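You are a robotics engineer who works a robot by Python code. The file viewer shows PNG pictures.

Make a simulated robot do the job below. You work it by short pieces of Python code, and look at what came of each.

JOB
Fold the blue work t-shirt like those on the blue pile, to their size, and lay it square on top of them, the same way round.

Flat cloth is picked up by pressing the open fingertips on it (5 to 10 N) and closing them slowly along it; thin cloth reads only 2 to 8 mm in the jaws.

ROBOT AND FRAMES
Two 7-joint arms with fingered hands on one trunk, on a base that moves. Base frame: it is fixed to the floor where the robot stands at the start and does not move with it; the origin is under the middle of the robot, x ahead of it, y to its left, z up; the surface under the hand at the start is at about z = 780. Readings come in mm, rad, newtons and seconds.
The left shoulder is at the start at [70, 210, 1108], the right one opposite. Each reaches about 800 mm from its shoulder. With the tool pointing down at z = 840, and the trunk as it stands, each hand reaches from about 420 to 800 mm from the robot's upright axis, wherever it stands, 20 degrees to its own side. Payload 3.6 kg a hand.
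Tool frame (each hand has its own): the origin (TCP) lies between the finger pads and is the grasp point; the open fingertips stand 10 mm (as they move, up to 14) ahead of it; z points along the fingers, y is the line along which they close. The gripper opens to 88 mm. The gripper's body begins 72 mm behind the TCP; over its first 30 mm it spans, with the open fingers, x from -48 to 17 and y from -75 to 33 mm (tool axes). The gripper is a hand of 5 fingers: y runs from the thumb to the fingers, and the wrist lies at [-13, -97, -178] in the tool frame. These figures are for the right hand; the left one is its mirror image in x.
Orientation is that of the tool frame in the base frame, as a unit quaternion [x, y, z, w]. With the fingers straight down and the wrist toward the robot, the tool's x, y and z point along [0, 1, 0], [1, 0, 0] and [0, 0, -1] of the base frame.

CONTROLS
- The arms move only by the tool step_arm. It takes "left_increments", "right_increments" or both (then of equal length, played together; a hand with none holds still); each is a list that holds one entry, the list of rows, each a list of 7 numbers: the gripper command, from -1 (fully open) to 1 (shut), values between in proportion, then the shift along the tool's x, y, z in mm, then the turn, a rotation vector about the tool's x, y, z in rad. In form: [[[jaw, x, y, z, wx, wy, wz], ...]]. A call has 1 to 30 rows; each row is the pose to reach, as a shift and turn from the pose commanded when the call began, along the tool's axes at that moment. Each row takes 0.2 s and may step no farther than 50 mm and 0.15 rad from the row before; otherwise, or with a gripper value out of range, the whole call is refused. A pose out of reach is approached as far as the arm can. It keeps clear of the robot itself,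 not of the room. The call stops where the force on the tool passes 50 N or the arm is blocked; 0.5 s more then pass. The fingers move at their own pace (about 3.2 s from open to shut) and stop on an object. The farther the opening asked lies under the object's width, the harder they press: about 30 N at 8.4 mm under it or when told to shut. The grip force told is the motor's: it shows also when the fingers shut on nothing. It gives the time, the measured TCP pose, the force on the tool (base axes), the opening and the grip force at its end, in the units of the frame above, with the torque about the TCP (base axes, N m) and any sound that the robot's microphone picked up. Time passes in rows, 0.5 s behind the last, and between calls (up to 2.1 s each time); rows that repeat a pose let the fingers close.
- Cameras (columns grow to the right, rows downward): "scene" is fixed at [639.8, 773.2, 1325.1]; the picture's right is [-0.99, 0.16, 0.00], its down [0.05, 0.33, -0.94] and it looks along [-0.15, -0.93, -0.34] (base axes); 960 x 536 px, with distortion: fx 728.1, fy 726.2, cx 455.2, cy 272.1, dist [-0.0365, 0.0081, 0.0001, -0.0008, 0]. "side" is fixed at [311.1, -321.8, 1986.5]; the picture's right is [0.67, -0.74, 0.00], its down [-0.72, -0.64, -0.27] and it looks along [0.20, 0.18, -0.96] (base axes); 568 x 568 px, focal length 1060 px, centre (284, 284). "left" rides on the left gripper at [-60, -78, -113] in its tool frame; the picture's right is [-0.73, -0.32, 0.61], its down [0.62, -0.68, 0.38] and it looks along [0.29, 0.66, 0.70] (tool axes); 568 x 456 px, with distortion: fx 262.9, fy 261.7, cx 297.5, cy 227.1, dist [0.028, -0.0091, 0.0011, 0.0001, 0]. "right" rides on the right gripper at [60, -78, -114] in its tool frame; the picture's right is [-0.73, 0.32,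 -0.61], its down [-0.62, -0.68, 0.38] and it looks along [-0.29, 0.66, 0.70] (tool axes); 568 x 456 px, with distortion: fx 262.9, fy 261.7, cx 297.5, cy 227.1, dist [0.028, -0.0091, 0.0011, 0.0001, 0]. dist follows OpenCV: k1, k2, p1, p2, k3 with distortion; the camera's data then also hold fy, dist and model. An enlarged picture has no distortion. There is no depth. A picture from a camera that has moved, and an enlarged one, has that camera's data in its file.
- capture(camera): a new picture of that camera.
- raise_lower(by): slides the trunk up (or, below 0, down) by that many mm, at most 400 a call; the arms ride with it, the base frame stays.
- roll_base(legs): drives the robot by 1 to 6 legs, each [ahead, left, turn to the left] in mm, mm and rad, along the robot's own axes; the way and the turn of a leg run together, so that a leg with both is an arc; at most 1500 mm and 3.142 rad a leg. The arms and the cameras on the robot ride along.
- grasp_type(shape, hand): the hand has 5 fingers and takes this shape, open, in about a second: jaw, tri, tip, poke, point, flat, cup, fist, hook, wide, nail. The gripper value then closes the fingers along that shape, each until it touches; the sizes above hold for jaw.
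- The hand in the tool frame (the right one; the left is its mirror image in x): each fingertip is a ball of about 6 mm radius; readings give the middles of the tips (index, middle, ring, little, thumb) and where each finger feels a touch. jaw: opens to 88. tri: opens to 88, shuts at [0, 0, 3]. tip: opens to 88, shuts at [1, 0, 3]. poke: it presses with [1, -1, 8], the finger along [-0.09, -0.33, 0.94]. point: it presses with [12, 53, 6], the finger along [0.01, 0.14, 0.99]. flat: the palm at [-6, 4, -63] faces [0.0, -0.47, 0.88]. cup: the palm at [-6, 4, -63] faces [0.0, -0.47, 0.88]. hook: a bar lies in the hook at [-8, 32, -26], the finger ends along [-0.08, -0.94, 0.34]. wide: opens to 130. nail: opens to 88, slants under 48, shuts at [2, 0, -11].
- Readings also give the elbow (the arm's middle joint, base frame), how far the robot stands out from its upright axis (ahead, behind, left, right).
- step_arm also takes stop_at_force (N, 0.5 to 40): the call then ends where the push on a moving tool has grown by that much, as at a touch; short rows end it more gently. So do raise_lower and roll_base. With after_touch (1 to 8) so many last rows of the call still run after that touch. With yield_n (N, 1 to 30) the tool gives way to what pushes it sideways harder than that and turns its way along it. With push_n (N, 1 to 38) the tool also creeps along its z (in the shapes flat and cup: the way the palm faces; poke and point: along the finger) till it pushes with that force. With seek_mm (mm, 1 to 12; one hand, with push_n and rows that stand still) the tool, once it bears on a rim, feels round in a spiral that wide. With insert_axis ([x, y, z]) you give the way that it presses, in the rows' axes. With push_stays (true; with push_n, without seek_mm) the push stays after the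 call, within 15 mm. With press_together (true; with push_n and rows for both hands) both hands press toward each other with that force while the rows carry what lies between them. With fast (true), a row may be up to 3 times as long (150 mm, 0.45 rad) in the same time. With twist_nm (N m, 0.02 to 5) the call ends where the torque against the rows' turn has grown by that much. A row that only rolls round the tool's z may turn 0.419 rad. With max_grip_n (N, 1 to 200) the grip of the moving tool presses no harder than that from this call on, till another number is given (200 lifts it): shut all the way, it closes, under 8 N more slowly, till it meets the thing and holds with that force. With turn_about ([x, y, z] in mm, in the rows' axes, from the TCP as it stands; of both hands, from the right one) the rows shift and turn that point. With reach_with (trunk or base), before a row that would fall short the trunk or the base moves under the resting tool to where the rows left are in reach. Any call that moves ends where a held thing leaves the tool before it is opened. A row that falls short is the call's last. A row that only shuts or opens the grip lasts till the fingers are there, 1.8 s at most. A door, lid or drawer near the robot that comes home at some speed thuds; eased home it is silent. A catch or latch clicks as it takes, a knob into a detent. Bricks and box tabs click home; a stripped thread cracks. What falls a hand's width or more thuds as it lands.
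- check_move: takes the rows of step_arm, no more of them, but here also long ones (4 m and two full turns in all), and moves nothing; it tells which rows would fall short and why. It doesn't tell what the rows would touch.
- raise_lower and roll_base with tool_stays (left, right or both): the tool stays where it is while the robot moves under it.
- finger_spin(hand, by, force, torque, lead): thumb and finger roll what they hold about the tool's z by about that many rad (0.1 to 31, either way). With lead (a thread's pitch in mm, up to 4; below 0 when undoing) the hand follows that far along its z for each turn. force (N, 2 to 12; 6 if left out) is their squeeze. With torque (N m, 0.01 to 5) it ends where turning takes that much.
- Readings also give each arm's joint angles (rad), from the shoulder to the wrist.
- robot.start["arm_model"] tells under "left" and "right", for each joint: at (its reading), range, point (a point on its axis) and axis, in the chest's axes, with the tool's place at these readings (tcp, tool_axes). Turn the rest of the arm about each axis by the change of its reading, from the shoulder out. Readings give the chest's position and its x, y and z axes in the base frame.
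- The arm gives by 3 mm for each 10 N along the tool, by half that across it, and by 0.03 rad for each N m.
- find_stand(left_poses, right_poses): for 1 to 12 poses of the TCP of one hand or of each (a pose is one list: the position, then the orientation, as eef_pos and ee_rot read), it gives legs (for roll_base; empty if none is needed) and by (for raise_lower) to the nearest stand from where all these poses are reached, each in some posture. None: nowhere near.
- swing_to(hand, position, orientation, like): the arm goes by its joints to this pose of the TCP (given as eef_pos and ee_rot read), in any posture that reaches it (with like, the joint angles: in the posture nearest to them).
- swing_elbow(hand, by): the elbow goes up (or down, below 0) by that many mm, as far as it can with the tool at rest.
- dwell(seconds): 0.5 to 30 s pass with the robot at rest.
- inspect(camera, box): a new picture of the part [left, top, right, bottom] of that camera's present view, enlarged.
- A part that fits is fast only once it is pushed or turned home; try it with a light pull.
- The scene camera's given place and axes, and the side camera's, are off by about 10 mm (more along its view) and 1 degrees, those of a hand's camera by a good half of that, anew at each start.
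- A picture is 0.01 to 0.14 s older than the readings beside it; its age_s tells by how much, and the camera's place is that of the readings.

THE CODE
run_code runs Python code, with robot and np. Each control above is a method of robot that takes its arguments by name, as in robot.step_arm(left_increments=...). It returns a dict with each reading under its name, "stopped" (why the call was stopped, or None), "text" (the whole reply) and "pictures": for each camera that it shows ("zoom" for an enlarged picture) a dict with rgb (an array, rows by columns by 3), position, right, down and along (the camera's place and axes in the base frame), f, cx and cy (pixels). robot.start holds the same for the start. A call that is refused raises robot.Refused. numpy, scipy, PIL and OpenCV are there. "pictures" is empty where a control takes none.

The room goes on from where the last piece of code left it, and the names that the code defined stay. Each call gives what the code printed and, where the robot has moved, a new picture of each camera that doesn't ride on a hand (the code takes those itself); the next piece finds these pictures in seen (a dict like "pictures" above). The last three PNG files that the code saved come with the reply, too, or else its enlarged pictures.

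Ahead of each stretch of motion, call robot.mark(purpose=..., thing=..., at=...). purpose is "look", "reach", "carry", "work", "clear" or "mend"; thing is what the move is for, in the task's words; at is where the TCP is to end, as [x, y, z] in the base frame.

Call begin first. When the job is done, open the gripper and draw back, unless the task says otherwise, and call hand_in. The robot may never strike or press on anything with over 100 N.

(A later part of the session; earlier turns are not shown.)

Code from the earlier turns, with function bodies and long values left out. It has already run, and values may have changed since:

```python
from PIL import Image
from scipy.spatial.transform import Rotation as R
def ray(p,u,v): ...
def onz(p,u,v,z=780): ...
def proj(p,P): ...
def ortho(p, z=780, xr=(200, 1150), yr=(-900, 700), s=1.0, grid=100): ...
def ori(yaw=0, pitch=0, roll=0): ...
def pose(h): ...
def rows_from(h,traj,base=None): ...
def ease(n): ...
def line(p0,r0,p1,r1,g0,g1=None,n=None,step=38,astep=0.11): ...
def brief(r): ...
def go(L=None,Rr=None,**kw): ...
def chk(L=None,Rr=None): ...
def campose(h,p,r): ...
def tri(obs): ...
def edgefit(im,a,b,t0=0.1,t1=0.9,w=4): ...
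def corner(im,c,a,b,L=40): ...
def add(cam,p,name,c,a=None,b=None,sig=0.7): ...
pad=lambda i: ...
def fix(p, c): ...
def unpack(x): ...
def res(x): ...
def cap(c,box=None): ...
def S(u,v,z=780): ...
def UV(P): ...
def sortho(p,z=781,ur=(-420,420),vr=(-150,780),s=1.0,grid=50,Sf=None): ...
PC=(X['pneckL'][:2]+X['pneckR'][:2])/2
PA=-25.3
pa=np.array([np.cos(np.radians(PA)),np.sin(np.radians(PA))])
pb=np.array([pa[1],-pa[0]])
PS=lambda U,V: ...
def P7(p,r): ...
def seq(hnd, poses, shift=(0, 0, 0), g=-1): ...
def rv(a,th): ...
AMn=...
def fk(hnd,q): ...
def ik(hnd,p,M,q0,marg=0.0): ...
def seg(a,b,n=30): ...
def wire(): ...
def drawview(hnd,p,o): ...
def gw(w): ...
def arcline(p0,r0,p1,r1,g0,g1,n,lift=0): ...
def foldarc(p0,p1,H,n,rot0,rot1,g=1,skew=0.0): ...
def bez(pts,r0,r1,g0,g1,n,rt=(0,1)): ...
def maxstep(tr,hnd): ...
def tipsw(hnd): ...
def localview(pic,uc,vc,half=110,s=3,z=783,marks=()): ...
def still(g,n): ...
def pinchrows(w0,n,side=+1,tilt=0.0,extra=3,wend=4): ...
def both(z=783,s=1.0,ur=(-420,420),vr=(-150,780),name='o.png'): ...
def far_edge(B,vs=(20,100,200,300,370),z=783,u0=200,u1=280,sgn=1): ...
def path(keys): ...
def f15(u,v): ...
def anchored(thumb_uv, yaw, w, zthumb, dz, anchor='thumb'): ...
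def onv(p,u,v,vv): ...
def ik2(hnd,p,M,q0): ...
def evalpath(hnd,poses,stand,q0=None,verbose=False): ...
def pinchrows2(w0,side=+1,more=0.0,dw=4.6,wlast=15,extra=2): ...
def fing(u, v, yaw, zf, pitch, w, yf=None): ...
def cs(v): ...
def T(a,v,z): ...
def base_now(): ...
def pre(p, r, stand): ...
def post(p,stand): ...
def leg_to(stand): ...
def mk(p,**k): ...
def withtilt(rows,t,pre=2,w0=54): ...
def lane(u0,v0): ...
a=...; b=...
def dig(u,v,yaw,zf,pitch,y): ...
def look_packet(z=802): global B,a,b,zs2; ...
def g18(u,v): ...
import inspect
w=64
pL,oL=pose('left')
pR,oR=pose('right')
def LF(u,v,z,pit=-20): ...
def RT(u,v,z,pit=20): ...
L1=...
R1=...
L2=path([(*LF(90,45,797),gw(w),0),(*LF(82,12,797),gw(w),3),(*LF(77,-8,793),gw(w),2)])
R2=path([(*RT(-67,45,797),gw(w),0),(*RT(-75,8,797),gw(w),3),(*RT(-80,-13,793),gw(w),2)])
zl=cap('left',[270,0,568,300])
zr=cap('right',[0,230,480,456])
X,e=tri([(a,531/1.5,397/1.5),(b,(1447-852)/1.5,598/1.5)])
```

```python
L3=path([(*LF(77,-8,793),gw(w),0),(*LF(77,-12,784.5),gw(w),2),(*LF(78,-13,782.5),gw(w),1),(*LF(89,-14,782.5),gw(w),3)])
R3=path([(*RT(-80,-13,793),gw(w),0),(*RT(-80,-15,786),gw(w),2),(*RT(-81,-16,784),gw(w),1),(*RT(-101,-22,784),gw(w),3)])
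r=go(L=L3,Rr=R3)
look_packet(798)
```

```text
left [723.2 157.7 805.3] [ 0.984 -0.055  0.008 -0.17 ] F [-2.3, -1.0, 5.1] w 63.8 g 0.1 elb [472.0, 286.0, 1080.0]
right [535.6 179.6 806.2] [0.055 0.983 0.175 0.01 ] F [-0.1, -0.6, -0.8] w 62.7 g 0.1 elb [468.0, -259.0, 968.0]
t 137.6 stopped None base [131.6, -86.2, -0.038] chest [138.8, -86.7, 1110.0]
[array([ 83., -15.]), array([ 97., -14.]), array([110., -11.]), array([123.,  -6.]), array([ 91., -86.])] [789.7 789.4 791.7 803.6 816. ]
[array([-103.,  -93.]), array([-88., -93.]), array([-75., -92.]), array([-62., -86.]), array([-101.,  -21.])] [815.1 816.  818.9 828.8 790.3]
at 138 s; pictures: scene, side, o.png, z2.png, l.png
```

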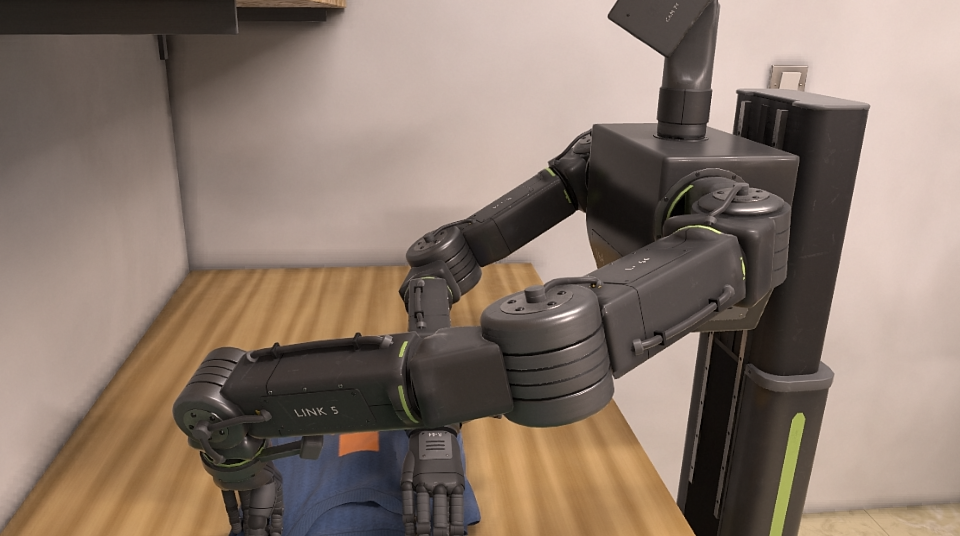

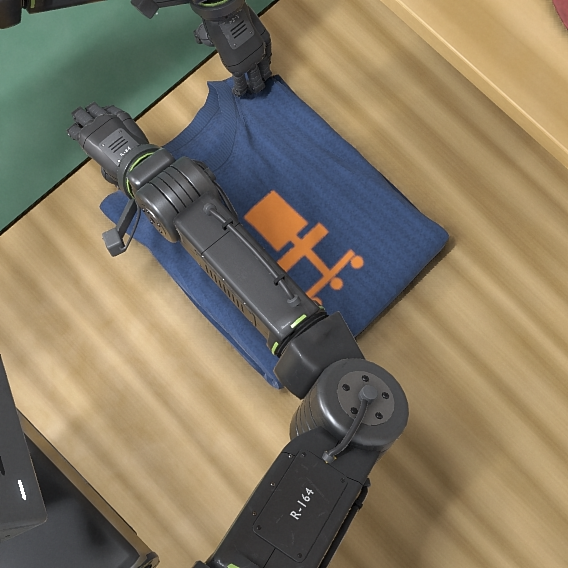

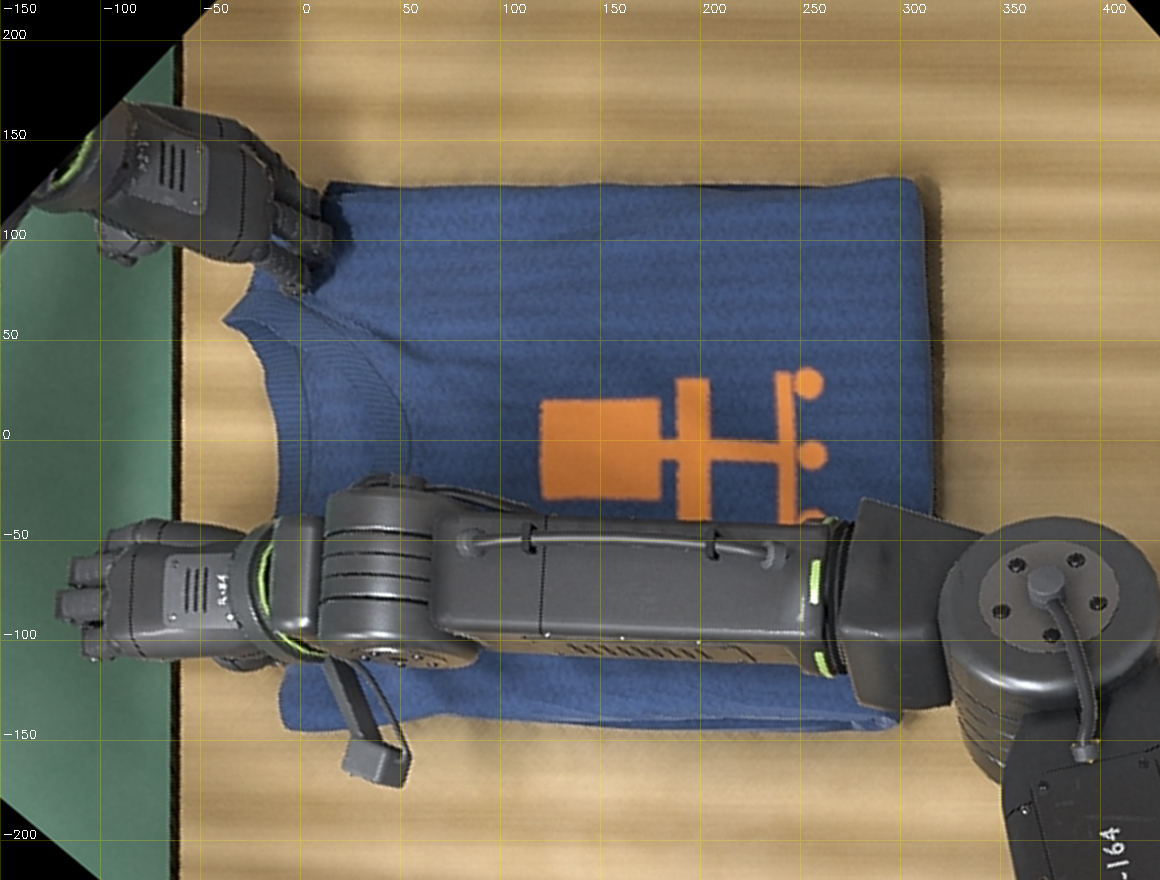

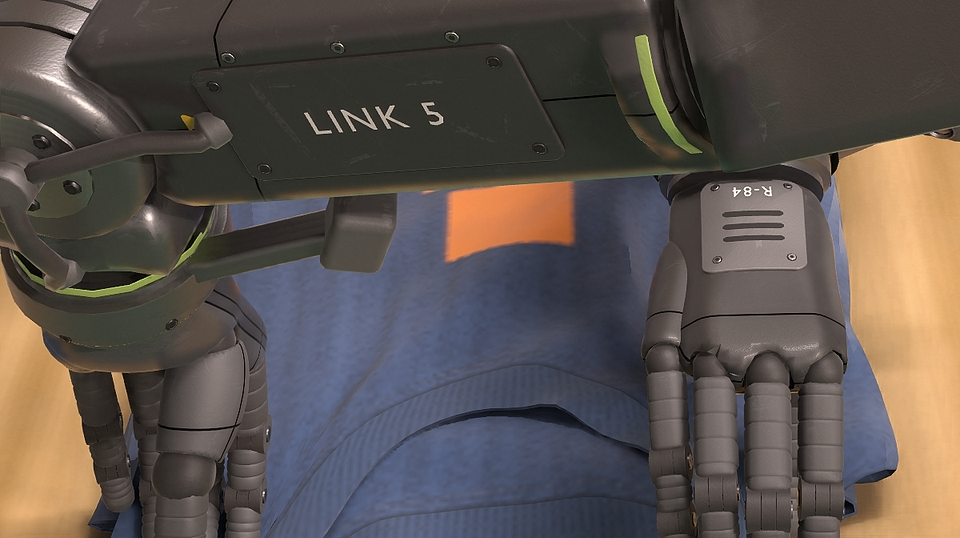

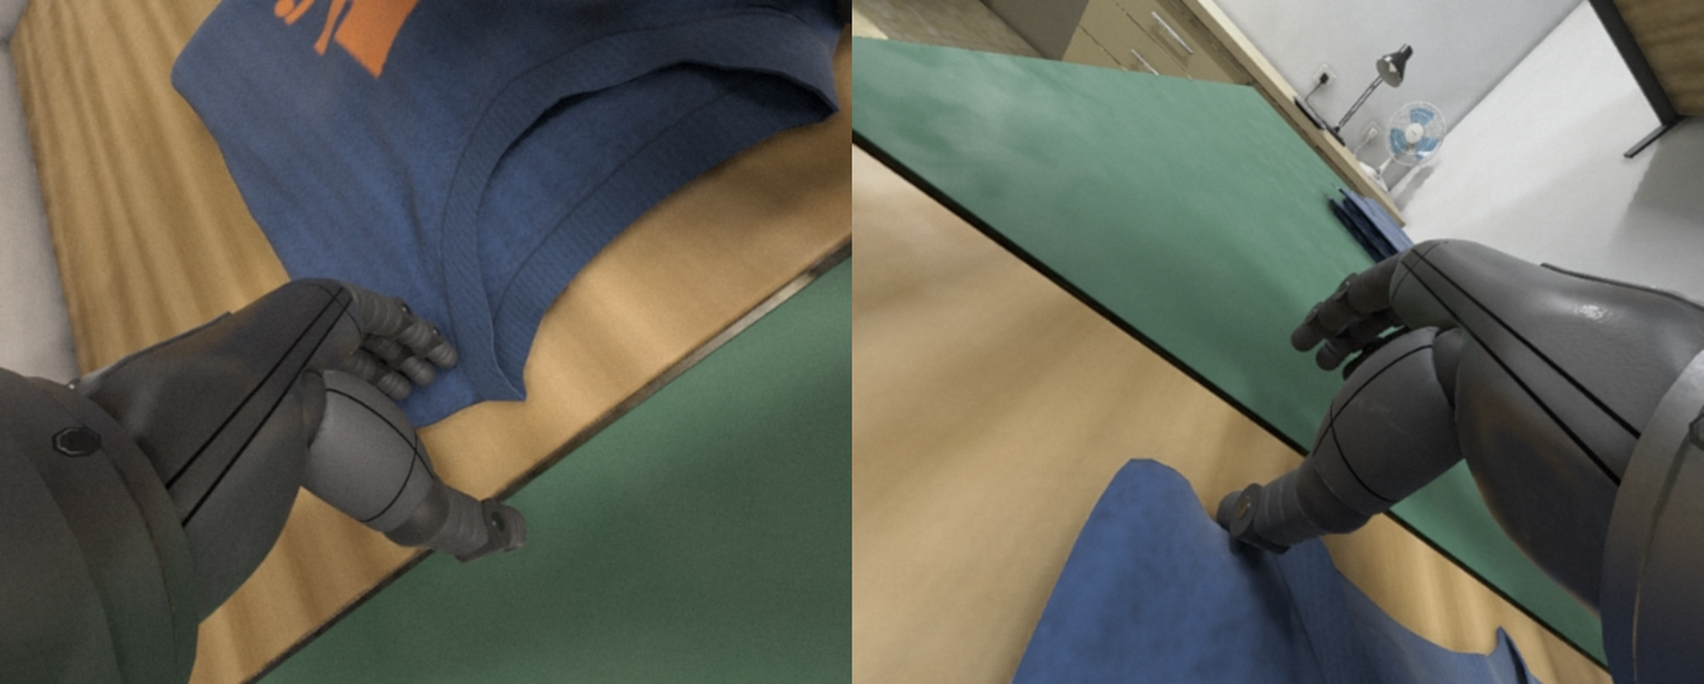

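```python
print(PA,PC,pa,pb)
def best_margin(hnd,p,r,stand,n=8,seed=0):
    bx,by,hd,z=stand; Rb=R.from_euler('z',hd,degrees=True); c=np.array([bx,by,z])
    pl=Rb.inv().apply(np.array(p)-c); M=(Rb.inv()*r).as_matrix(); rs=np.random.RandomState(seed); best=None
    lo,hi=np.array(AMn[hnd]['rg']).T
    for k in range(n):
        q=np.array([rs.uniform(0.3,2.4),rs.uniform(0.1,1.6),rs.uniform(-2,-0.5),rs.uniform(0.9,2),rs.uniform(0.5,2.3),rs.uniform(-1.2,0),rs.uniform(-2.5,2.5)])
        q,err,mg,pts=ik(hnd,pl,M,q)
        if err<3 and (best is None or mg>best[1]): best=(q,mg,Rb.apply(pts[3])+c)
    return best
import time; t0=time.time()
for st in [(131.6,-86.2,-2,1110),(131.6,-86.2,-2,1200),(20,100,-10,1150),(10,220,-20,1150)]:
    print(st)
    for yaw in [84,40,-6,-50,-96]:
        o=[]
        for hnd,u in [('right',-110),('left',92)]:
            b_=best_margin(hnd,S(u,40,795),ori(yaw),st,n=4)
            o.append('none' if b_ is None else f'{b_[1]:.2f} {b_[0].round(2)} {b_[2].round()}')
        print('  ',yaw,' | '.join(o))
print(time.time()-t0)
```

```text
-25.3 [637.86730228 829.81548437] [ 0.90408255 -0.42735786] [-0.42735786 -0.90408255]
(131.6, -86.2, -2, 1110)
   84 0.48 [ 1.2   0.08 -1.61  1.62  1.16 -0.87  0.07] [ 479. -303.  999.] | 0.06 [ 1.76  0.1  -2.49  1.17  1.72 -1.35  2.48] [ 513.  124. 1144.]
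   40 0.34 [ 1.46 -0.06 -1.92  1.76  0.72 -1.06  1.41] [ 495. -263. 1066.] | 0.20 [ 1.72  0.42 -2.24  1.57  1.06 -1.21  2.11] [ 499.  218. 1134.]
   -6 0.00 [ 1.68 -0.4  -2.09  1.58  1.09 -1.35  2.23] [ 470. -164. 1126.] | 0.51 [ 1.44  0.76 -1.83  1.69  0.79 -0.9   1.21] [ 452.  306. 1071.]
   -50 none | 0.73 [ 1.32  0.81 -1.63  1.48  1.56 -0.68 -0.22] [ 439.  317. 1051.]
   -96 none | 0.36 [ 1.52  0.55 -2.01  0.98 -0.62  1.05  1.56] [ 486.  251. 1083.]
(131.6, -86.2, -2, 1200)
   84 0.45 [ 0.97  0.05 -1.59  1.43  1.04 -0.8  -0.11] [ 446. -292. 1025.] | 0.08 [ 1.47  0.07 -2.39  0.93  1.54 -1.33  2.46] [ 511.  115. 1149.]
   40 0.36 [ 1.12 -0.04 -1.87  1.57  0.47 -1.03  1.26] [ 464. -268. 1059.] | 0.23 [ 1.43  0.4  -2.13  1.38  0.86 -1.18  2.11] [ 498.  208. 1144.]
   -6 0.03 [ 1.31 -0.37 -2.13  1.39  0.79 -1.38  2.15] [ 460. -171. 1116.] | 0.63 [ 1.23  0.68 -1.81  1.5   0.62 -0.78  1.26] [ 452.  286. 1108.]
   -50 none | 0.86 [ 1.13  0.71 -1.6   1.28  1.57 -0.55 -0.38] [ 440.  293. 1092.]
   -96 none | 0.35 [ 1.3   0.41 -1.99  0.67 -0.56  1.06  1.37] [ 488.  210. 1110.]
(20, 100, -10, 1150)
   84 0.55 [ 1.19  0.26 -1.58  1.29  1.7  -0.86 -0.79] [ 320. -217. 1039.] | none
   40 0.70 [ 1.35  0.3  -1.86  1.6   0.87 -0.7   0.78] [ 327. -232. 1077.] | none
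   -6 0.28 [ 1.52  0.06 -2.09  1.61  0.76 -1.13  1.87] [ 354. -163. 1120.] | 0.60 [ 1.32  0.2  -1.77  0.84  0.96 -0.81  1.06] [ 421.  278. 1070.]
   -50 0.10 [ 1.64 -0.28 -2.29  1.31  1.34 -1.32  2.41] [ 354.  -63. 1151.] | 0.54 [ 1.22  0.19 -1.43  0.57  1.61 -0.72 -0.47] [ 414.  277. 1050.]
   -96 none | none
(10, 220, -20, 1150)
   84 0.38 [ 1.21  0.2  -1.55  1.04  1.9  -1.03 -1.19] [ 261. -128. 1044.] | none
   40 0.75 [ 1.33  0.34 -1.81  1.46  1.23 -0.6   0.22] [ 247. -171. 1074.] | none
   -6 0.40 [ 1.41  0.22 -1.95  1.58  0.69 -1.02  1.53] [ 271. -139. 1093.] | 0.44 [ 1.27  0.04 -1.61  0.5   0.9  -0.85  1.01] [ 416.  278. 1058.]
   -50 0.17 [ 1.61 -0.14 -2.25  1.36  1.16 -1.25  2.25] [ 308.  -41. 1146.] | 0.23 [ 1.24  0.04 -1.37  0.26  1.58 -0.7  -0.45] [ 416.  281. 1057.]
   -96 none | none
1.5916521549224854
at 138 s; pictures: none, as the robot has not moved
```

```python
def base_clear(bx,by,hd,half=225,rad=110):
    # clearance of the base to the wooden table's leg and to the green table's shelves
    pts=[(x,y) for x in (265,282,300) for y in (178,196,215)]+[tuple(S(-285,v,0)[:2]) for v in np.arange(-80,-990,-10)]
    P=R.from_euler('z',-hd,degrees=True).apply(np.c_[np.array(pts)-[bx,by],np.zeros(len(pts))])[:,:2]
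    q=np.abs(P)-(half-rad); d=np.linalg.norm(np.maximum(q,0),axis=1)+np.minimum(q.max(1),0)-rad
    return d[:9].min(),d[9:].min()
qL0=np.array([1.32,0.6,-1.63,1.2,1.56,-0.68,-0.22]); qR0=np.array([1.5,0.1,-2.1,1.3,1.0,-1.1,2.2])
def mg(hnd,p,r,stand,q0):
    bx,by,hd,z=stand; Rb=R.from_euler('z',hd,degrees=True); c=np.array([bx,by,z])
    q,err,m,pts=ik(hnd,Rb.inv().apply(np.array(p)-c),(Rb.inv()*r).as_matrix(),q0)
    return (m if err<2 else -err/100),q
res=[]
for hd in (-30,-38,-45,-52,-60):
  for by in (240,280,320,360,400,440,480):
    bx=200
    while min(base_clear(bx,by,hd))<25: bx-=4
    for z in (1080,1160):
        st=(bx,by,hd,z)
        m1,q1=mg('left',S(95,50,797),ori(-96),st,qL0); m2,q2=mg('right',S(-112,45,797),ori(-96),st,qR0)
        res.append((min(m1,m2),st,round(m1,2),round(m2,2),q1.round(2),q2.round(2)))
res.sort(key=lambda t:-t[0])
for t in res[:12]: print(t[1:])
```

```text
((64, 400, -45, 1080), np.float64(-0.04), np.float64(0.0), array([ 1.36,  0.27, -1.27,  0.23,  1.87, -1.08, -1.12]), array([ 1.71, -0.4 , -2.28,  0.94,  1.61, -1.41,  2.21]))
((60, 360, -38, 1080), np.float64(-0.1), np.float64(0.02), array([ 1.37,  0.18, -1.3 ,  0.21,  1.89, -1.1 , -1.17]), array([ 1.8 , -0.35, -2.35,  1.1 ,  1.72, -1.39,  2.37]))
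((68, 440, -52, 1080), np.float64(0.24), np.float64(-0.21), array([ 1.35,  0.37, -1.27,  0.27,  1.87, -1.05, -1.07]), array([ 1.61, -0.4 , -2.14,  0.85,  1.41, -1.41,  2.08]))
((64, 400, -45, 1160), np.float64(-0.27), np.float64(-0.05), array([ 1.22,  0.24, -1.18,  0.2 ,  1.83, -0.95, -1.22]), array([ 1.42, -0.4 , -2.2 ,  0.76,  1.33, -1.41,  2.2 ]))
((72, 480, -52, 1080), np.float64(-0.27), np.float64(-0.06), array([ 1.36,  0.28, -1.28,  0.2 ,  1.86, -1.01, -1.05]), array([ 1.55, -0.4 , -2.11,  0.69,  1.36, -1.41,  1.95]))
((68, 440, -52, 1160), np.float64(-0.23), np.float64(-0.27), array([ 1.21,  0.33, -1.16,  0.2 ,  1.83, -0.94, -1.19]), array([ 1.31, -0.4 , -1.96,  0.68,  1.03, -1.41,  2.04]))
((56, 360, -45, 1080), np.float64(0.38), np.float64(-0.27), array([ 1.33,  0.5 , -1.36,  0.59,  1.91, -1.03, -1.  ]), array([ 1.73, -0.4 , -2.22,  1.03,  1.58, -1.41,  2.3 ]))
((68, 440, -45, 1080), np.float64(-0.29), np.float64(0.04), array([ 1.37,  0.2 , -1.31,  0.2 ,  1.88, -1.02, -1.09]), array([ 1.71, -0.33, -2.3 ,  0.94,  1.59, -1.38,  2.16]))
((68, 400, -38, 1080), np.float64(-0.29), np.float64(0.06), array([ 1.38,  0.11, -1.36,  0.2 ,  1.92, -1.04, -1.12]), array([ 1.81, -0.26, -2.37,  1.16,  1.69, -1.35,  2.35]))
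((28, 320, -38, 1080), np.float64(-0.18), np.float64(-0.31), array([ 1.37,  0.26, -1.31,  0.2 ,  1.94, -1.13, -1.25]), array([ 1.74, -0.4 , -2.28,  1.  ,  1.68, -1.41,  2.35]))
((56, 360, -45, 1160), np.float64(-0.09), np.float64(-0.31), array([ 1.21,  0.31, -1.16,  0.21,  1.85, -1.01, -1.28]), array([ 1.44, -0.4 , -2.18,  0.87,  1.32, -1.41,  2.3 ]))
((60, 360, -38, 1160), np.float64(-0.32), np.float64(0.02), array([ 1.24,  0.17, -1.32,  0.2 ,  1.96, -0.96, -1.26]), array([ 1.53, -0.36, -2.32,  0.93,  1.51, -1.4 ,  2.38]))
at 138 s; pictures: none, as the robot has not moved
```

```python
def PP(U,V,z): x,y=PS(U,V); return np.array([x,y,z],float)
qLf=np.array([1.4,0.1,-1.5,0.6,1.5,0.0,0.0]); qRf=np.array([1.4,0.1,-1.5,0.6,1.5,0.0,0.0])
def maxU(hnd,V,pit,st,q0,z=1040,need=0.2):
    U=280; q=q0
    while U<460:
        m,q2=mg(hnd,PP(U+10,V,z),ori(PA,pit),st,q)
        if m<need: break
        q=q2; U+=10
    return U
for hd in (-4,-8,-12,-16):
  for by in (600,660,720,780):
    bx=220
    while min(base_clear(bx,by,hd))<15: bx-=2
    o=[]
    for pit,z in ((45,1110),(60,1050),(75,1000)):
        st=(bx,by,hd,z); o.append((maxU('left',-102,pit,st,qLf),maxU('right',106,pit,st,qRf)))
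    print(hd,bx,by,o)
```

```text
-4 138 600 [(340, 280), (340, 280), (340, 280)]
-4 142 660 [(340, 280), (350, 280), (350, 380)]
-4 146 720 [(340, 280), (350, 280), (350, 420)]
-4 150 780 [(340, 280), (350, 280), (340, 430)]
-8 130 600 [(340, 280), (350, 280), (340, 280)]
-8 134 660 [(350, 280), (360, 280), (350, 280)]
-8 138 720 [(350, 280), (360, 380), (350, 380)]
-8 142 780 [(350, 280), (360, 280), (350, 400)]
-12 122 600 [(350, 280), (360, 280), (350, 280)]
-12 126 660 [(360, 280), (370, 280), (360, 280)]
-12 130 720 [(360, 280), (370, 290), (360, 330)]
-12 134 780 [(350, 280), (360, 280), (360, 280)]
-16 116 600 [(350, 280), (360, 280), (360, 280)]
-16 120 660 [(360, 280), (370, 280), (370, 280)]
-16 124 720 [(370, 280), (380, 280), (370, 280)]
-16 128 780 [(360, 340), (370, 320), (370, 330)]
at 138 s; pictures: none, as the robot has not moved
```

```python
def multi(hnd,p,r,stand,n=14,seed=0,allsol=False):
    bx,by,hd,z=stand; Rb=R.from_euler('z',hd,degrees=True); c=np.array([bx,by,z])
    pl=Rb.inv().apply(np.array(p)-c); M=(Rb.inv()*r).as_matrix(); rs=np.random.RandomState(seed); sol=[]
    for k in range(n):
        q=np.array([rs.uniform(0.3,2.4),rs.uniform(0.0,1.4),rs.uniform(-2.2,0.5),rs.uniform(0.6,2),rs.uniform(-2.6,2.6),rs.uniform(-1.2,1.2),rs.uniform(-2.8,2.8)])
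        q,err,m,pts=ik(hnd,pl,M,q)
        if err<2 and not any(np.abs(q-s[1]).max()<0.5 for s in sol): sol.append((round(m,2),q.round(2),(Rb.apply(pts[3])+c).round()))
    sol.sort(key=lambda s:-s[0]); return sol
for st in [(64,400,-45,1080),(68,440,-52,1080),(64,400,-45,1000),(20,200,-10,1100)]:
    print(st)
    for yaw,roll in [(-96,0),(-80,0),(-96,15),(-96,-15)]:
        print('  R',yaw,roll,multi('right',S(-112,45,797),ori(yaw,0,roll),st)[:3])
    print('  L',multi('left',S(95,50,797),ori(-96),st)[:3])
st=(130,720,-12,1050)
for pit in (45,60): 
    print(pit,multi('right',PP(365,106,1040),ori(PA,pit),st)[:3])
    print(pit,multi('left',PP(365,-102,1040),ori(PA,pit),st)[:3])
print(multi('right',PP(130,106,830),ori(PA,0),st)[:3]); print(multi('left',PP(130,-102,830),ori(PA,0),st)[:3])
```

```text
(64, 400, -45, 1080)
  R -96 0 [(np.float64(0.0), array([ 1.71, -0.4 , -2.28,  0.94,  1.61, -1.41,  2.21]), array([ 257.,  110., 1100.])), (np.float64(0.0), array([ 1.71, -0.4 , -2.28,  0.94, -1.53,  1.41, -0.93]), array([ 257.,  110., 1100.]))]
  R -80 0 [(np.float64(0.1), array([ 1.75, -0.3 , -2.23,  1.15, -1.7 ,  1.3 , -1.02]), array([ 245.,   82., 1113.])), (np.float64(0.09), array([ 1.72, -0.28, -2.19,  1.15,  1.4 , -1.32,  2.11]), array([ 244.,   78., 1108.]))]
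  R -96 15 [(np.float64(0.12), array([ 1.76, -0.27, -2.23,  1.26, -1.79,  1.3 , -0.54]), array([ 242.,   75., 1118.])), (np.float64(0.1), array([ 1.75, -0.27, -2.22,  1.26,  1.34, -1.31,  2.6 ]), array([ 241.,   74., 1116.]))]
  R -96 -15 []
  L []
(68, 440, -52, 1080)
  R -96 0 []
  R -80 0 [(np.float64(0.06), array([ 1.61, -0.34, -2.07,  0.95,  1.26, -1.34,  1.91]), array([ 218.,  115., 1077.])), (np.float64(0.04), array([ 1.63, -0.36, -2.13,  0.95, -1.82,  1.31, -1.22]), array([ 220.,  119., 1083.]))]
  R -96 15 [(np.float64(0.09), array([ 1.65, -0.31, -2.12,  1.09,  1.23, -1.31,  2.41]), array([ 213.,  106., 1087.])), (np.float64(0.08), array([ 1.66, -0.32, -2.14,  1.09, -1.9 ,  1.3 , -0.72]), array([ 214.,  107., 1090.]))]
  R -96 -15 []
  L [(np.float64(0.24), array([ 1.41,  0.38, -1.76,  0.27, -0.79,  1.  ,  2.04]), array([ 524.,  340., 1029.])), (np.float64(0.23), array([ 1.27,  0.29, -0.37,  0.26,  1.  , -1.17, -1.09]), array([ 518.,  336., 1017.])), (np.float64(0.22), array([1.39, 0.12, 1.56, 0.25, 2.28, 1.18, 1.81]), array([ 511.,  324., 1026.]))]
(64, 400, -45, 1000)
  R -96 0 [(np.float64(0.0), array([ 1.95, -0.4 , -2.31,  1.03,  1.83, -1.41,  2.15]), array([ 248.,  118., 1085.])), (np.float64(0.0), array([ 1.95, -0.4 , -2.31,  1.03, -1.31,  1.41, -0.99]), array([ 248.,  118., 1085.]))]
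  R -80 0 [(np.float64(0.11), array([ 1.98, -0.29, -2.23,  1.22, -1.5 ,  1.29, -1.1 ]), array([ 234.,   92., 1099.])), (np.float64(0.1), array([ 1.96, -0.28, -2.2 ,  1.22,  1.61, -1.32,  2.05]), array([ 233.,   87., 1094.]))]
  R -96 15 [(np.float64(0.13), array([ 2.  , -0.27, -2.23,  1.33, -1.58,  1.29, -0.61]), array([ 229.,   86., 1104.])), (np.float64(0.12), array([ 1.99, -0.26, -2.22,  1.33,  1.55, -1.29,  2.53]), array([ 229.,   84., 1103.]))]
  R -96 -15 []
  L [(np.float64(0.35), array([ 1.59,  0.38, -1.84,  0.45, -0.8 ,  1.06,  2.15]), array([532., 354., 997.])), (np.float64(0.2), array([ 1.42,  0.36, -1.09,  0.46,  1.63, -1.21, -0.92]), array([530., 353., 970.])), (np.float64(0.13), array([ 1.61, -0.04,  1.96,  0.45, -1.3 , -1.29, -1.4 ]), array([ 490.,  294., 1002.]))]
(20, 200, -10, 1100)
  R -96 0 [(np.float64(0.03), array([ 1.85, -0.23, -2.49,  1.26,  1.97, -1.39,  2.71]), array([ 351.,   17., 1159.])), (np.float64(0.03), array([ 1.85, -0.23, -2.5 ,  1.26, -1.16,  1.38, -0.43]), array([ 351.,   19., 1160.]))]
  R -80 0 [(np.float64(0.09), array([ 1.87, -0.16, -2.43,  1.42,  1.75, -1.32,  2.63]), array([ 3.510e+02, -1.000e+00,  1.168e+03])), (np.float64(0.09), array([ 1.87, -0.16, -2.43,  1.42, -1.39,  1.32, -0.51]), array([ 351.,   -0., 1168.]))]
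  R -96 15 [(np.float64(0.1), array([ 1.88, -0.2 , -2.45,  1.47, -1.42,  1.32, -0.05]), array([ 349.,   10., 1171.]))]
  R -96 -15 []
  L []
45 []
45 []
60 [(np.float64(0.09), array([ 1.5 , -0.31, -1.25,  0.33, -0.46, -0.85,  1.61]), array([ 455.,  561., 1041.])), (np.float64(0.06), array([ 1.67, -0.34, -2.25,  0.32, -2.7 ,  0.85, -1.3 ]), array([ 454.,  565., 1060.])), (np.float64(0.04), array([ 1.43, -0.36, -0.76,  0.32,  2.23,  0.8 , -1.61]), array([ 454.,  567., 1033.]))]
60 [(np.float64(0.43), array([ 1.5 ,  0.34, -1.28,  0.46,  0.22,  0.15,  1.1 ]), array([ 548.,  926., 1037.])), (np.float64(0.43), array([ 1.45,  0.33, -1.08,  0.46, -0.29,  0.15,  1.42]), array([ 548.,  924., 1029.])), (np.float64(0.43), array([ 1.56,  0.35, -1.55,  0.47,  0.79,  0.17,  0.77]), array([ 548.,  928., 1047.]))]
[(np.float64(0.27), array([ 1.86, -0.1 , -2.12,  1.31, -1.81,  1.15, -1.38]), array([ 453.,  495., 1122.])), (np.float64(0.21), array([ 1.81, -0.07, -2.05,  1.31,  1.26, -1.21,  1.75]), array([ 455.,  487., 1109.]))]
[(np.float64(0.41), array([ 1.28,  0.93, -1.27,  1.49,  1.18, -1.01,  0.36]), array([ 483., 1095.,  998.])), (np.float64(0.31), array([ 1.68,  0.93, -1.87,  1.49, -1.76,  0.77, -2.69]), array([ 489., 1094., 1064.]))]
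at 138 s; pictures: none, as the robot has not moved
```

```python
def show(s): return 'none' if not s else f'{s[0][0]} {s[0][1]} {s[0][2]}'
for st in [(130,720,-12,1050),(138,780,-8,1050),(146,780,0,1050),(130,780,8,1050)]:
    print(st,np.round(base_clear(*st[:3])))
    for pit in (-60,-80,-100,-115):
        print('  far',pit,show(multi('right',PP(362,106,1040),ori(PA+180,pit),st,n=10)))
    for pit in (0,-10,-20,-30):
        print('  end',pit,show(multi('right',PP(125,106,830),ori(PA+180,pit),st,n=10)))
    print('  L far',show(multi('left',PP(362,-102,1040),ori(PA,60),st,n=6)))
```

```text
(130, 720, -12, 1050) [262.  17.]
  far -60 none
  far -80 none
  far -100 none
  far -115 none
  end 0 none
  end -10 none
  end -20 none
  end -30 0.02 [ 1.74 -0.29 -2.18  0.64 -0.82  1.4   1.02] [ 455.  551. 1083.]
  L far 0.49 [ 1.49  0.38 -1.29  0.52  0.31  0.12  1.02] [ 547.  936. 1035.]
(138, 780, -8, 1050) [326.  20.]
  far -60 none
  far -80 none
  far -100 0.35 [ 1.77 -0.05 -1.9   0.6  -2.19  0.98  1.26] [ 480.  564. 1101.]
  far -115 0.36 [ 1.48  0.02 -1.31  0.75  0.05 -1.05 -1.82] [ 483.  544. 1029.]
  end 0 none
  end -10 none
  end -20 0.0 [ 1.83 -0.08 -2.38  0.8  -0.52  1.41  0.86] [ 479.  566. 1108.]
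  end -30 0.15 [ 1.85  0.03 -2.2   1.05 -0.87  1.27  1.09] [ 475.  537. 1119.]
  L far none
(146, 780, 0, 1050) [340.  12.]
  far -60 none
  far -80 0.25 [ 1.89  0.13 -1.98  0.63 -1.7   1.17  1.  ] [ 509.  557. 1137.]
  far -100 0.32 [ 1.87  0.27 -2.    1.02 -2.25  1.1   1.47] [ 506.  515. 1129.]
  far -115 0.32 [ 1.04 -0.08 -0.25  1.11  2.47  1.05  0.72] [492. 604. 921.]
  end 0 none
  end -10 none
  end -20 0.09 [ 1.88  0.22 -2.27  1.13 -0.71  1.32  1.03] [ 509.  525. 1126.]
  end -30 0.2 [ 1.9   0.29 -2.18  1.32 -0.98  1.22  1.24] [ 504.  507. 1131.]
  L far none
(130, 780, 8, 1050) [353.  14.]
  far -60 none
  far -80 0.23 [ 1.94  0.36 -2.03  0.81 -1.74  1.18  1.08] [ 516.  539. 1147.]
  far -100 0.28 [ 1.9   0.47 -2.02  1.13 -2.29  1.13  1.5 ] [ 513.  505. 1132.]
  far -115 0.37 [ 0.99 -0.   -0.07  1.21  2.44  1.04  0.61] [495. 624. 906.]
  end 0 none
  end -10 0.0 [ 1.92  0.3  -2.53  1.03 -0.38  1.41  0.83] [ 522.  550. 1131.]
  end -20 0.1 [ 1.9   0.43 -2.27  1.23 -0.78  1.31  1.08] [ 517.  514. 1128.]
  end -30 0.19 [ 1.91  0.49 -2.2   1.41 -1.04  1.22  1.28] [ 512.  498. 1130.]
  L far none
at 138 s; pictures: none, as the robot has not moved
```

```python
print(np.round(ori(-96,0,10).apply([0,0,1]),2))  # sign of the lean
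qLa=np.array([1.4,0.4,-1.3,0.6,1.7,-1.1,-0.9]); qRa=np.array([1.75,-0.25,-2.2,1.2,1.4,-1.3,2.1])
for (yr,rr_,yl,rl) in [(-80,4,-88,8),(-74,4,-84,8),(-86,6,-92,10)]:
    res=[]
    for hd in (-22,-28,-34,-40,-46):
      for by in (320,350,380,410,440,470):
        bx=200
        while min(base_clear(bx,by,hd))<20: bx-=4
        for z in (1000,1060):
            st=(bx,by,hd,z)
            m1,q1=mg('left',S(92,50,797),ori(yl,0,rl),st,qLa); m2,q2=mg('right',S(-108,45,797),ori(yr,0,rr_),st,qRa)
            res.append((min(m1-0.2,m2),st,float(round(m1,2)),float(round(m2,2)),q1.round(2),q2.round(2)))
    res.sort(key=lambda t:-t[0]); print(yr,rr_,yl,rl)
    for t in res[:4]: print('  ',t[1:])
```

```text
[ 0.17 -0.02 -0.98]
-80 4 -88 8
   ((76, 440, -40, 1000), 0.39, 0.19, array([ 1.49,  0.16, -1.38,  0.43,  1.67, -0.97, -0.72]), array([ 2.01, -0.06, -2.27,  1.43,  1.53, -1.22,  2.16]))
   ((76, 470, -46, 1000), 0.43, 0.19, array([ 1.48,  0.26, -1.38,  0.47,  1.65, -0.96, -0.66]), array([ 1.93, -0.12, -2.21,  1.26,  1.49, -1.22,  2.02]))
   ((72, 380, -34, 1000), 0.45, 0.18, array([ 1.48,  0.25, -1.43,  0.68,  1.67, -0.96, -0.65]), array([ 2.09, -0.08, -2.31,  1.55,  1.61, -1.23,  2.33]))
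   ((72, 410, -40, 1000), 0.46, 0.18, array([ 1.48,  0.35, -1.43,  0.72,  1.65, -0.95, -0.59]), array([ 2.03, -0.13, -2.26,  1.42,  1.57, -1.23,  2.2 ]))
-74 4 -84 8
   ((76, 470, -46, 1000), 0.48, 0.22, array([ 1.48,  0.29, -1.41,  0.55,  1.59, -0.93, -0.51]), array([ 1.92, -0.07, -2.17,  1.31,  1.42, -1.19,  1.95]))
   ((76, 440, -40, 1000), 0.47, 0.22, array([ 1.49,  0.2 , -1.41,  0.52,  1.61, -0.94, -0.56]), array([ 2.  , -0.01, -2.23,  1.47,  1.45, -1.2 ,  2.11]))
   ((76, 410, -34, 1000), 0.43, 0.21, array([ 1.49,  0.1 , -1.41,  0.46,  1.64, -0.95, -0.63]), array([ 2.06,  0.05, -2.29,  1.61,  1.47, -1.2 ,  2.24]))
   ((72, 410, -40, 1000), 0.48, 0.21, array([ 1.48,  0.36, -1.44,  0.77,  1.58, -0.93, -0.46]), array([ 2.02, -0.08, -2.23,  1.47,  1.49, -1.21,  2.15]))
-86 6 -92 10
   ((76, 440, -40, 1000), 0.4, 0.18, array([ 1.48,  0.17, -1.37,  0.44,  1.68, -0.97, -0.8 ]), array([ 2.02, -0.08, -2.29,  1.41,  1.57, -1.24,  2.26]))
   ((76, 470, -46, 1000), 0.44, 0.17, array([ 1.48,  0.27, -1.38,  0.48,  1.66, -0.96, -0.75]), array([ 1.94, -0.15, -2.23,  1.24,  1.53, -1.24,  2.11]))
   ((72, 380, -34, 1000), 0.45, 0.17, array([ 1.48,  0.25, -1.42,  0.68,  1.69, -0.97, -0.74]), array([ 2.1 , -0.11, -2.33,  1.53,  1.66, -1.25,  2.42]))
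   ((72, 410, -40, 1000), 0.46, 0.16, array([ 1.47,  0.35, -1.42,  0.72,  1.66, -0.95, -0.67]), array([ 2.03, -0.15, -2.28,  1.4 ,  1.61, -1.25,  2.3 ]))
at 138 s; pictures: none, as the robot has not moved
```

```python
def sim_legs(start,legs,n=25):
    x,y,h=start[0],start[1],np.radians(start[2]); out=[]
    for a_,l_,t_ in legs:
        for i in range(n):
            hm=h+t_/n/2; x+=(a_*np.cos(hm)-l_*np.sin(hm))/n; y+=(a_*np.sin(hm)+l_*np.cos(hm))/n; h+=t_/n; out.append((x,y,np.degrees(h)))
    return out
def legs_via(start,ws):
    legs=[];x,y,h=start
    for X,Y,H in ws:
        d=R.from_euler('z',-h,degrees=True).apply([X-x,Y-y,0])[:2]; th=np.radians(H-h)
        M=np.eye(2) if abs(th)<1e-3 else np.array([[np.sin(th),-(1-np.cos(th))],[1-np.cos(th),np.sin(th)]])/th
        v=np.linalg.solve(M,d); legs.append([float(v[0]),float(v[1]),float(th)]); x,y,h=X,Y,H
    return legs
b0,hd0=base_now(); st0=(b0[0],b0[1],np.degrees(hd0))
G=(66,402,-38)
best=[]
for wx in range(-60,30,10):
  for wy in range(-60,120,20):
    for wh in (-10,-5,0,5,10,15):
        lg=legs_via(st0,[(wx,wy,wh),G]); cl=min(min(base_clear(*p)) for p in sim_legs(st0,lg,10))
        best.append((round(cl),wx,wy,wh,round(sum(np.hypot(l[0],l[1]) for l in lg))))
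best.sort(key=lambda t:(-min(t[0],26),t[4])); print(best[:10]); print(base_clear(*G),base_clear(*st0))
for zc in (960,1000,1040):
  for (yr,rr_,yl,rl) in [(-90,6,-93,7),(-94,6,-95,6)]:
    st=(*G,zc); m1,q1=mg('left',S(92,50,797),ori(yl,2,rl),st,qLa); m2,q2=mg('right',S(-108,45,797),ori(yr,2,rr_),st,qRa); print(zc,yr,round(m1,2),round(m2,2),q1.round(2),q2.round(2))
# floor view from the right hand's camera
Image.fromarray(ortho(b,z=0,**({'xr':(-900,900),'yr':(0,2200),'s':0.4} if 'xr' in inspect.signature(ortho).parameters else {}))).save('o.png'); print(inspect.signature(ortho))
```

```text
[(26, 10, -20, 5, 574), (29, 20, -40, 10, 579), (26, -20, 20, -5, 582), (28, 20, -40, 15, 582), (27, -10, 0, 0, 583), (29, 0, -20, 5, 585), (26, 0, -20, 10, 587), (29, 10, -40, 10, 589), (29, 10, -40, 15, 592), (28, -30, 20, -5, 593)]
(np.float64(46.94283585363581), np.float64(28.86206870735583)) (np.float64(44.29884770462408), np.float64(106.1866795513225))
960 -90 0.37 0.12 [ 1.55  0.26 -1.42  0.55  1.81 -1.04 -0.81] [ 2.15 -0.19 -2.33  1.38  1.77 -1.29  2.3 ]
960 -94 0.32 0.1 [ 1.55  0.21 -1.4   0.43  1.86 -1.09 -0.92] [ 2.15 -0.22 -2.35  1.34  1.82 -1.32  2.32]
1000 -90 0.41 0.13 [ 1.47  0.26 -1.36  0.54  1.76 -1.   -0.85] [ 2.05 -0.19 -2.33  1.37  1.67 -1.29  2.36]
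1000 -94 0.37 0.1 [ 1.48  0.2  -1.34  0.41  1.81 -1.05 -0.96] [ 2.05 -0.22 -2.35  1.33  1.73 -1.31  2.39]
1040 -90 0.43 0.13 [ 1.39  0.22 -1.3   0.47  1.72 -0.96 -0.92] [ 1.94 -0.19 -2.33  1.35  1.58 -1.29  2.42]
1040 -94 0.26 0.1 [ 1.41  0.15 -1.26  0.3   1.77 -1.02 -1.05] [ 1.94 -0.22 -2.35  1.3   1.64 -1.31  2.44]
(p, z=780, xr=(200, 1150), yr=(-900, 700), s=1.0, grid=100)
at 138 s; pictures: o.png
```

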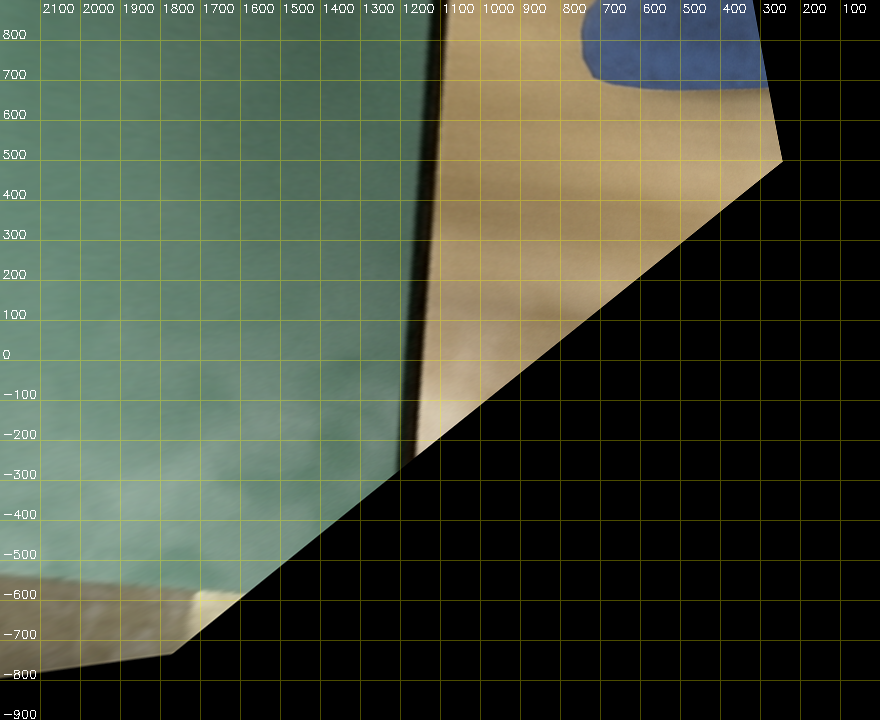

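```python
G=(64,402,-38)
for wp in [(-25,10,-2),(-30,20,-4),(-20,0,0),(-35,10,-4)]:
    lg=legs_via(st0,[wp,G]); cl=np.array([base_clear(*p) for p in sim_legs(st0,lg)]); print(wp,cl.min(0).round(),np.round(lg,2).tolist())
WP=76
oRp=ori(-90,2,6); oLp=ori(-93,2,7)
pRp=S(-110,48,797); pLp=S(92,52,797)
tR=pre(pRp+[0,0,125],oRp,G); tL=pre(pLp+[0,0,125],oLp,G); print(tR[0].round(),tL[0].round())
pL,oL=pose('left'); pR,oR=pose('right'); n=22
TL=bez([pL,pL+[0,0,90],pL+[60,-20,125],tL[0]],oL,tL[1],gw(64),gw(WP),n,rt=(0.08,1))
TR=bez([pR,pR+[0,0,90],pR+[10,-230,125],tR[0]],oR,tR[1],gw(64),gw(WP),n,rt=(0.04,1))
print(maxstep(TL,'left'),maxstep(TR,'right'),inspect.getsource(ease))
stn=(*st0,1110)
print(evalpath('left',[(p,r) for p,r,g in TL],stn)); print(evalpath('right',[(p,r) for p,r,g in TR],stn))
c=chk(L=TL,Rr=TR)
```

```text
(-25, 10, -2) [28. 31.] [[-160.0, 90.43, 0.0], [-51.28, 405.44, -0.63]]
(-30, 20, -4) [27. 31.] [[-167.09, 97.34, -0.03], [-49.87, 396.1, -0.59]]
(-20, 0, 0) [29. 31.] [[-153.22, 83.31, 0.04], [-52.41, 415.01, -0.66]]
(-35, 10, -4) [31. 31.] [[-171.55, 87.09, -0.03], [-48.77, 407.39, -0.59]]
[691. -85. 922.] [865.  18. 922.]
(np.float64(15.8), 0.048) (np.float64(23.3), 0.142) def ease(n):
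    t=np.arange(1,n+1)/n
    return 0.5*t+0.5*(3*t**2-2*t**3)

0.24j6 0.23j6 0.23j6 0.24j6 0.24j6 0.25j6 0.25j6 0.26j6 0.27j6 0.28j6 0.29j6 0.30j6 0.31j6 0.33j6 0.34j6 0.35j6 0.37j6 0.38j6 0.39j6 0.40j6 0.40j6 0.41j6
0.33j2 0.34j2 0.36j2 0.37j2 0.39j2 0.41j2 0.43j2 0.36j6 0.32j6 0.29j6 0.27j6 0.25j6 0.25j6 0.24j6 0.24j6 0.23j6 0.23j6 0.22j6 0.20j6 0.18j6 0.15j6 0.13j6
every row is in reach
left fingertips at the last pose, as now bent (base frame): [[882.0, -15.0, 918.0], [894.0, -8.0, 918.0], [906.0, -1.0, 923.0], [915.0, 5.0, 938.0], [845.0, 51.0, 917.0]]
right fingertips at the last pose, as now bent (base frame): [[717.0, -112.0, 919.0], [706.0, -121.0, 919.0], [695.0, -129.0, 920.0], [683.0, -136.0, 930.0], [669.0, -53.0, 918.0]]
at 138 s; pictures: scene, side
```

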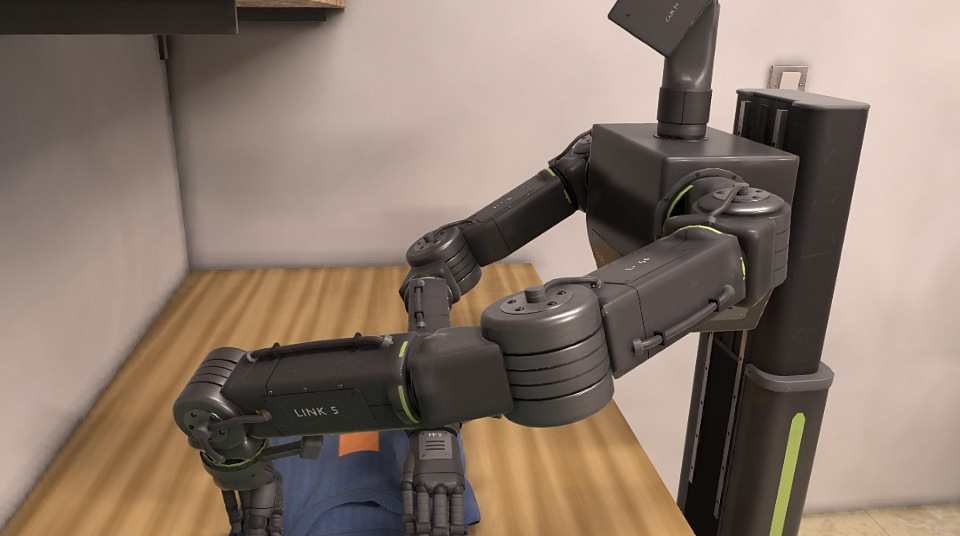

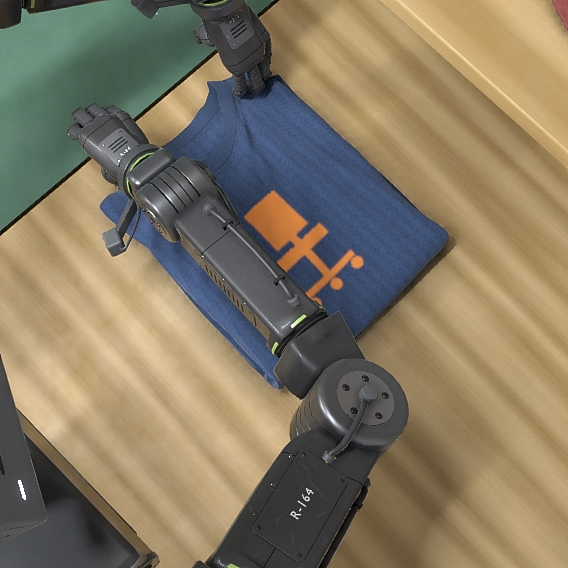

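```python
n=24
TL=bez([pL,pL+[0,0,100],pL+[60,-20,125],tL[0]],oL,tL[1],gw(64),gw(WP),n,rt=(0.1,1))
TR=bez([pR,pR+[0,0,100],pR+[10,-230,125],tR[0]],oR,tR[1],gw(64),gw(WP),n,rt=(0.09,1))
print(maxstep(TL,'left'),maxstep(TR,'right'))
robot.mark(purpose='reach',thing='folded blue work t-shirt, by its shoulders',at=[float(x) for x in pLp])
r=go(L=TL,Rr=TR)
look_packet(798)
```

```text
(np.float64(14.5), 0.045) (np.float64(21.3), 0.137)
left [866.4  18.3 919.5] [ 0.957  0.283  0.066 -0.005] F [-0.2, 0.3, 0.4] w 74.6 g 0.0 elb [517.0, 179.0, 1107.0]
right [691.4 -85.2 921.2] [0.95  0.307 0.052 0.001] F [-1.7, 0.3, -0.4] w 77.0 g 0.0 elb [479.0, -252.0, 1224.0]
t 143.5 stopped None base [131.6, -86.2, -0.04] chest [140.5, -87.2, 1109.2]
[array([264., 119.]), array([276., 111.]), array([285., 103.]), array([293.,  94.]), array([216.,  46.])] [917.2 917.2 923.5 938.1 916.6]
[array([107., 227.]), array([ 95., 236.]), array([ 85., 245.]), array([ 72., 252.]), array([ 45., 161.])] [919.2 918.  920.9 932.  917. ]
at 144 s; pictures: scene, side, o.png, z2.png, l.png
```

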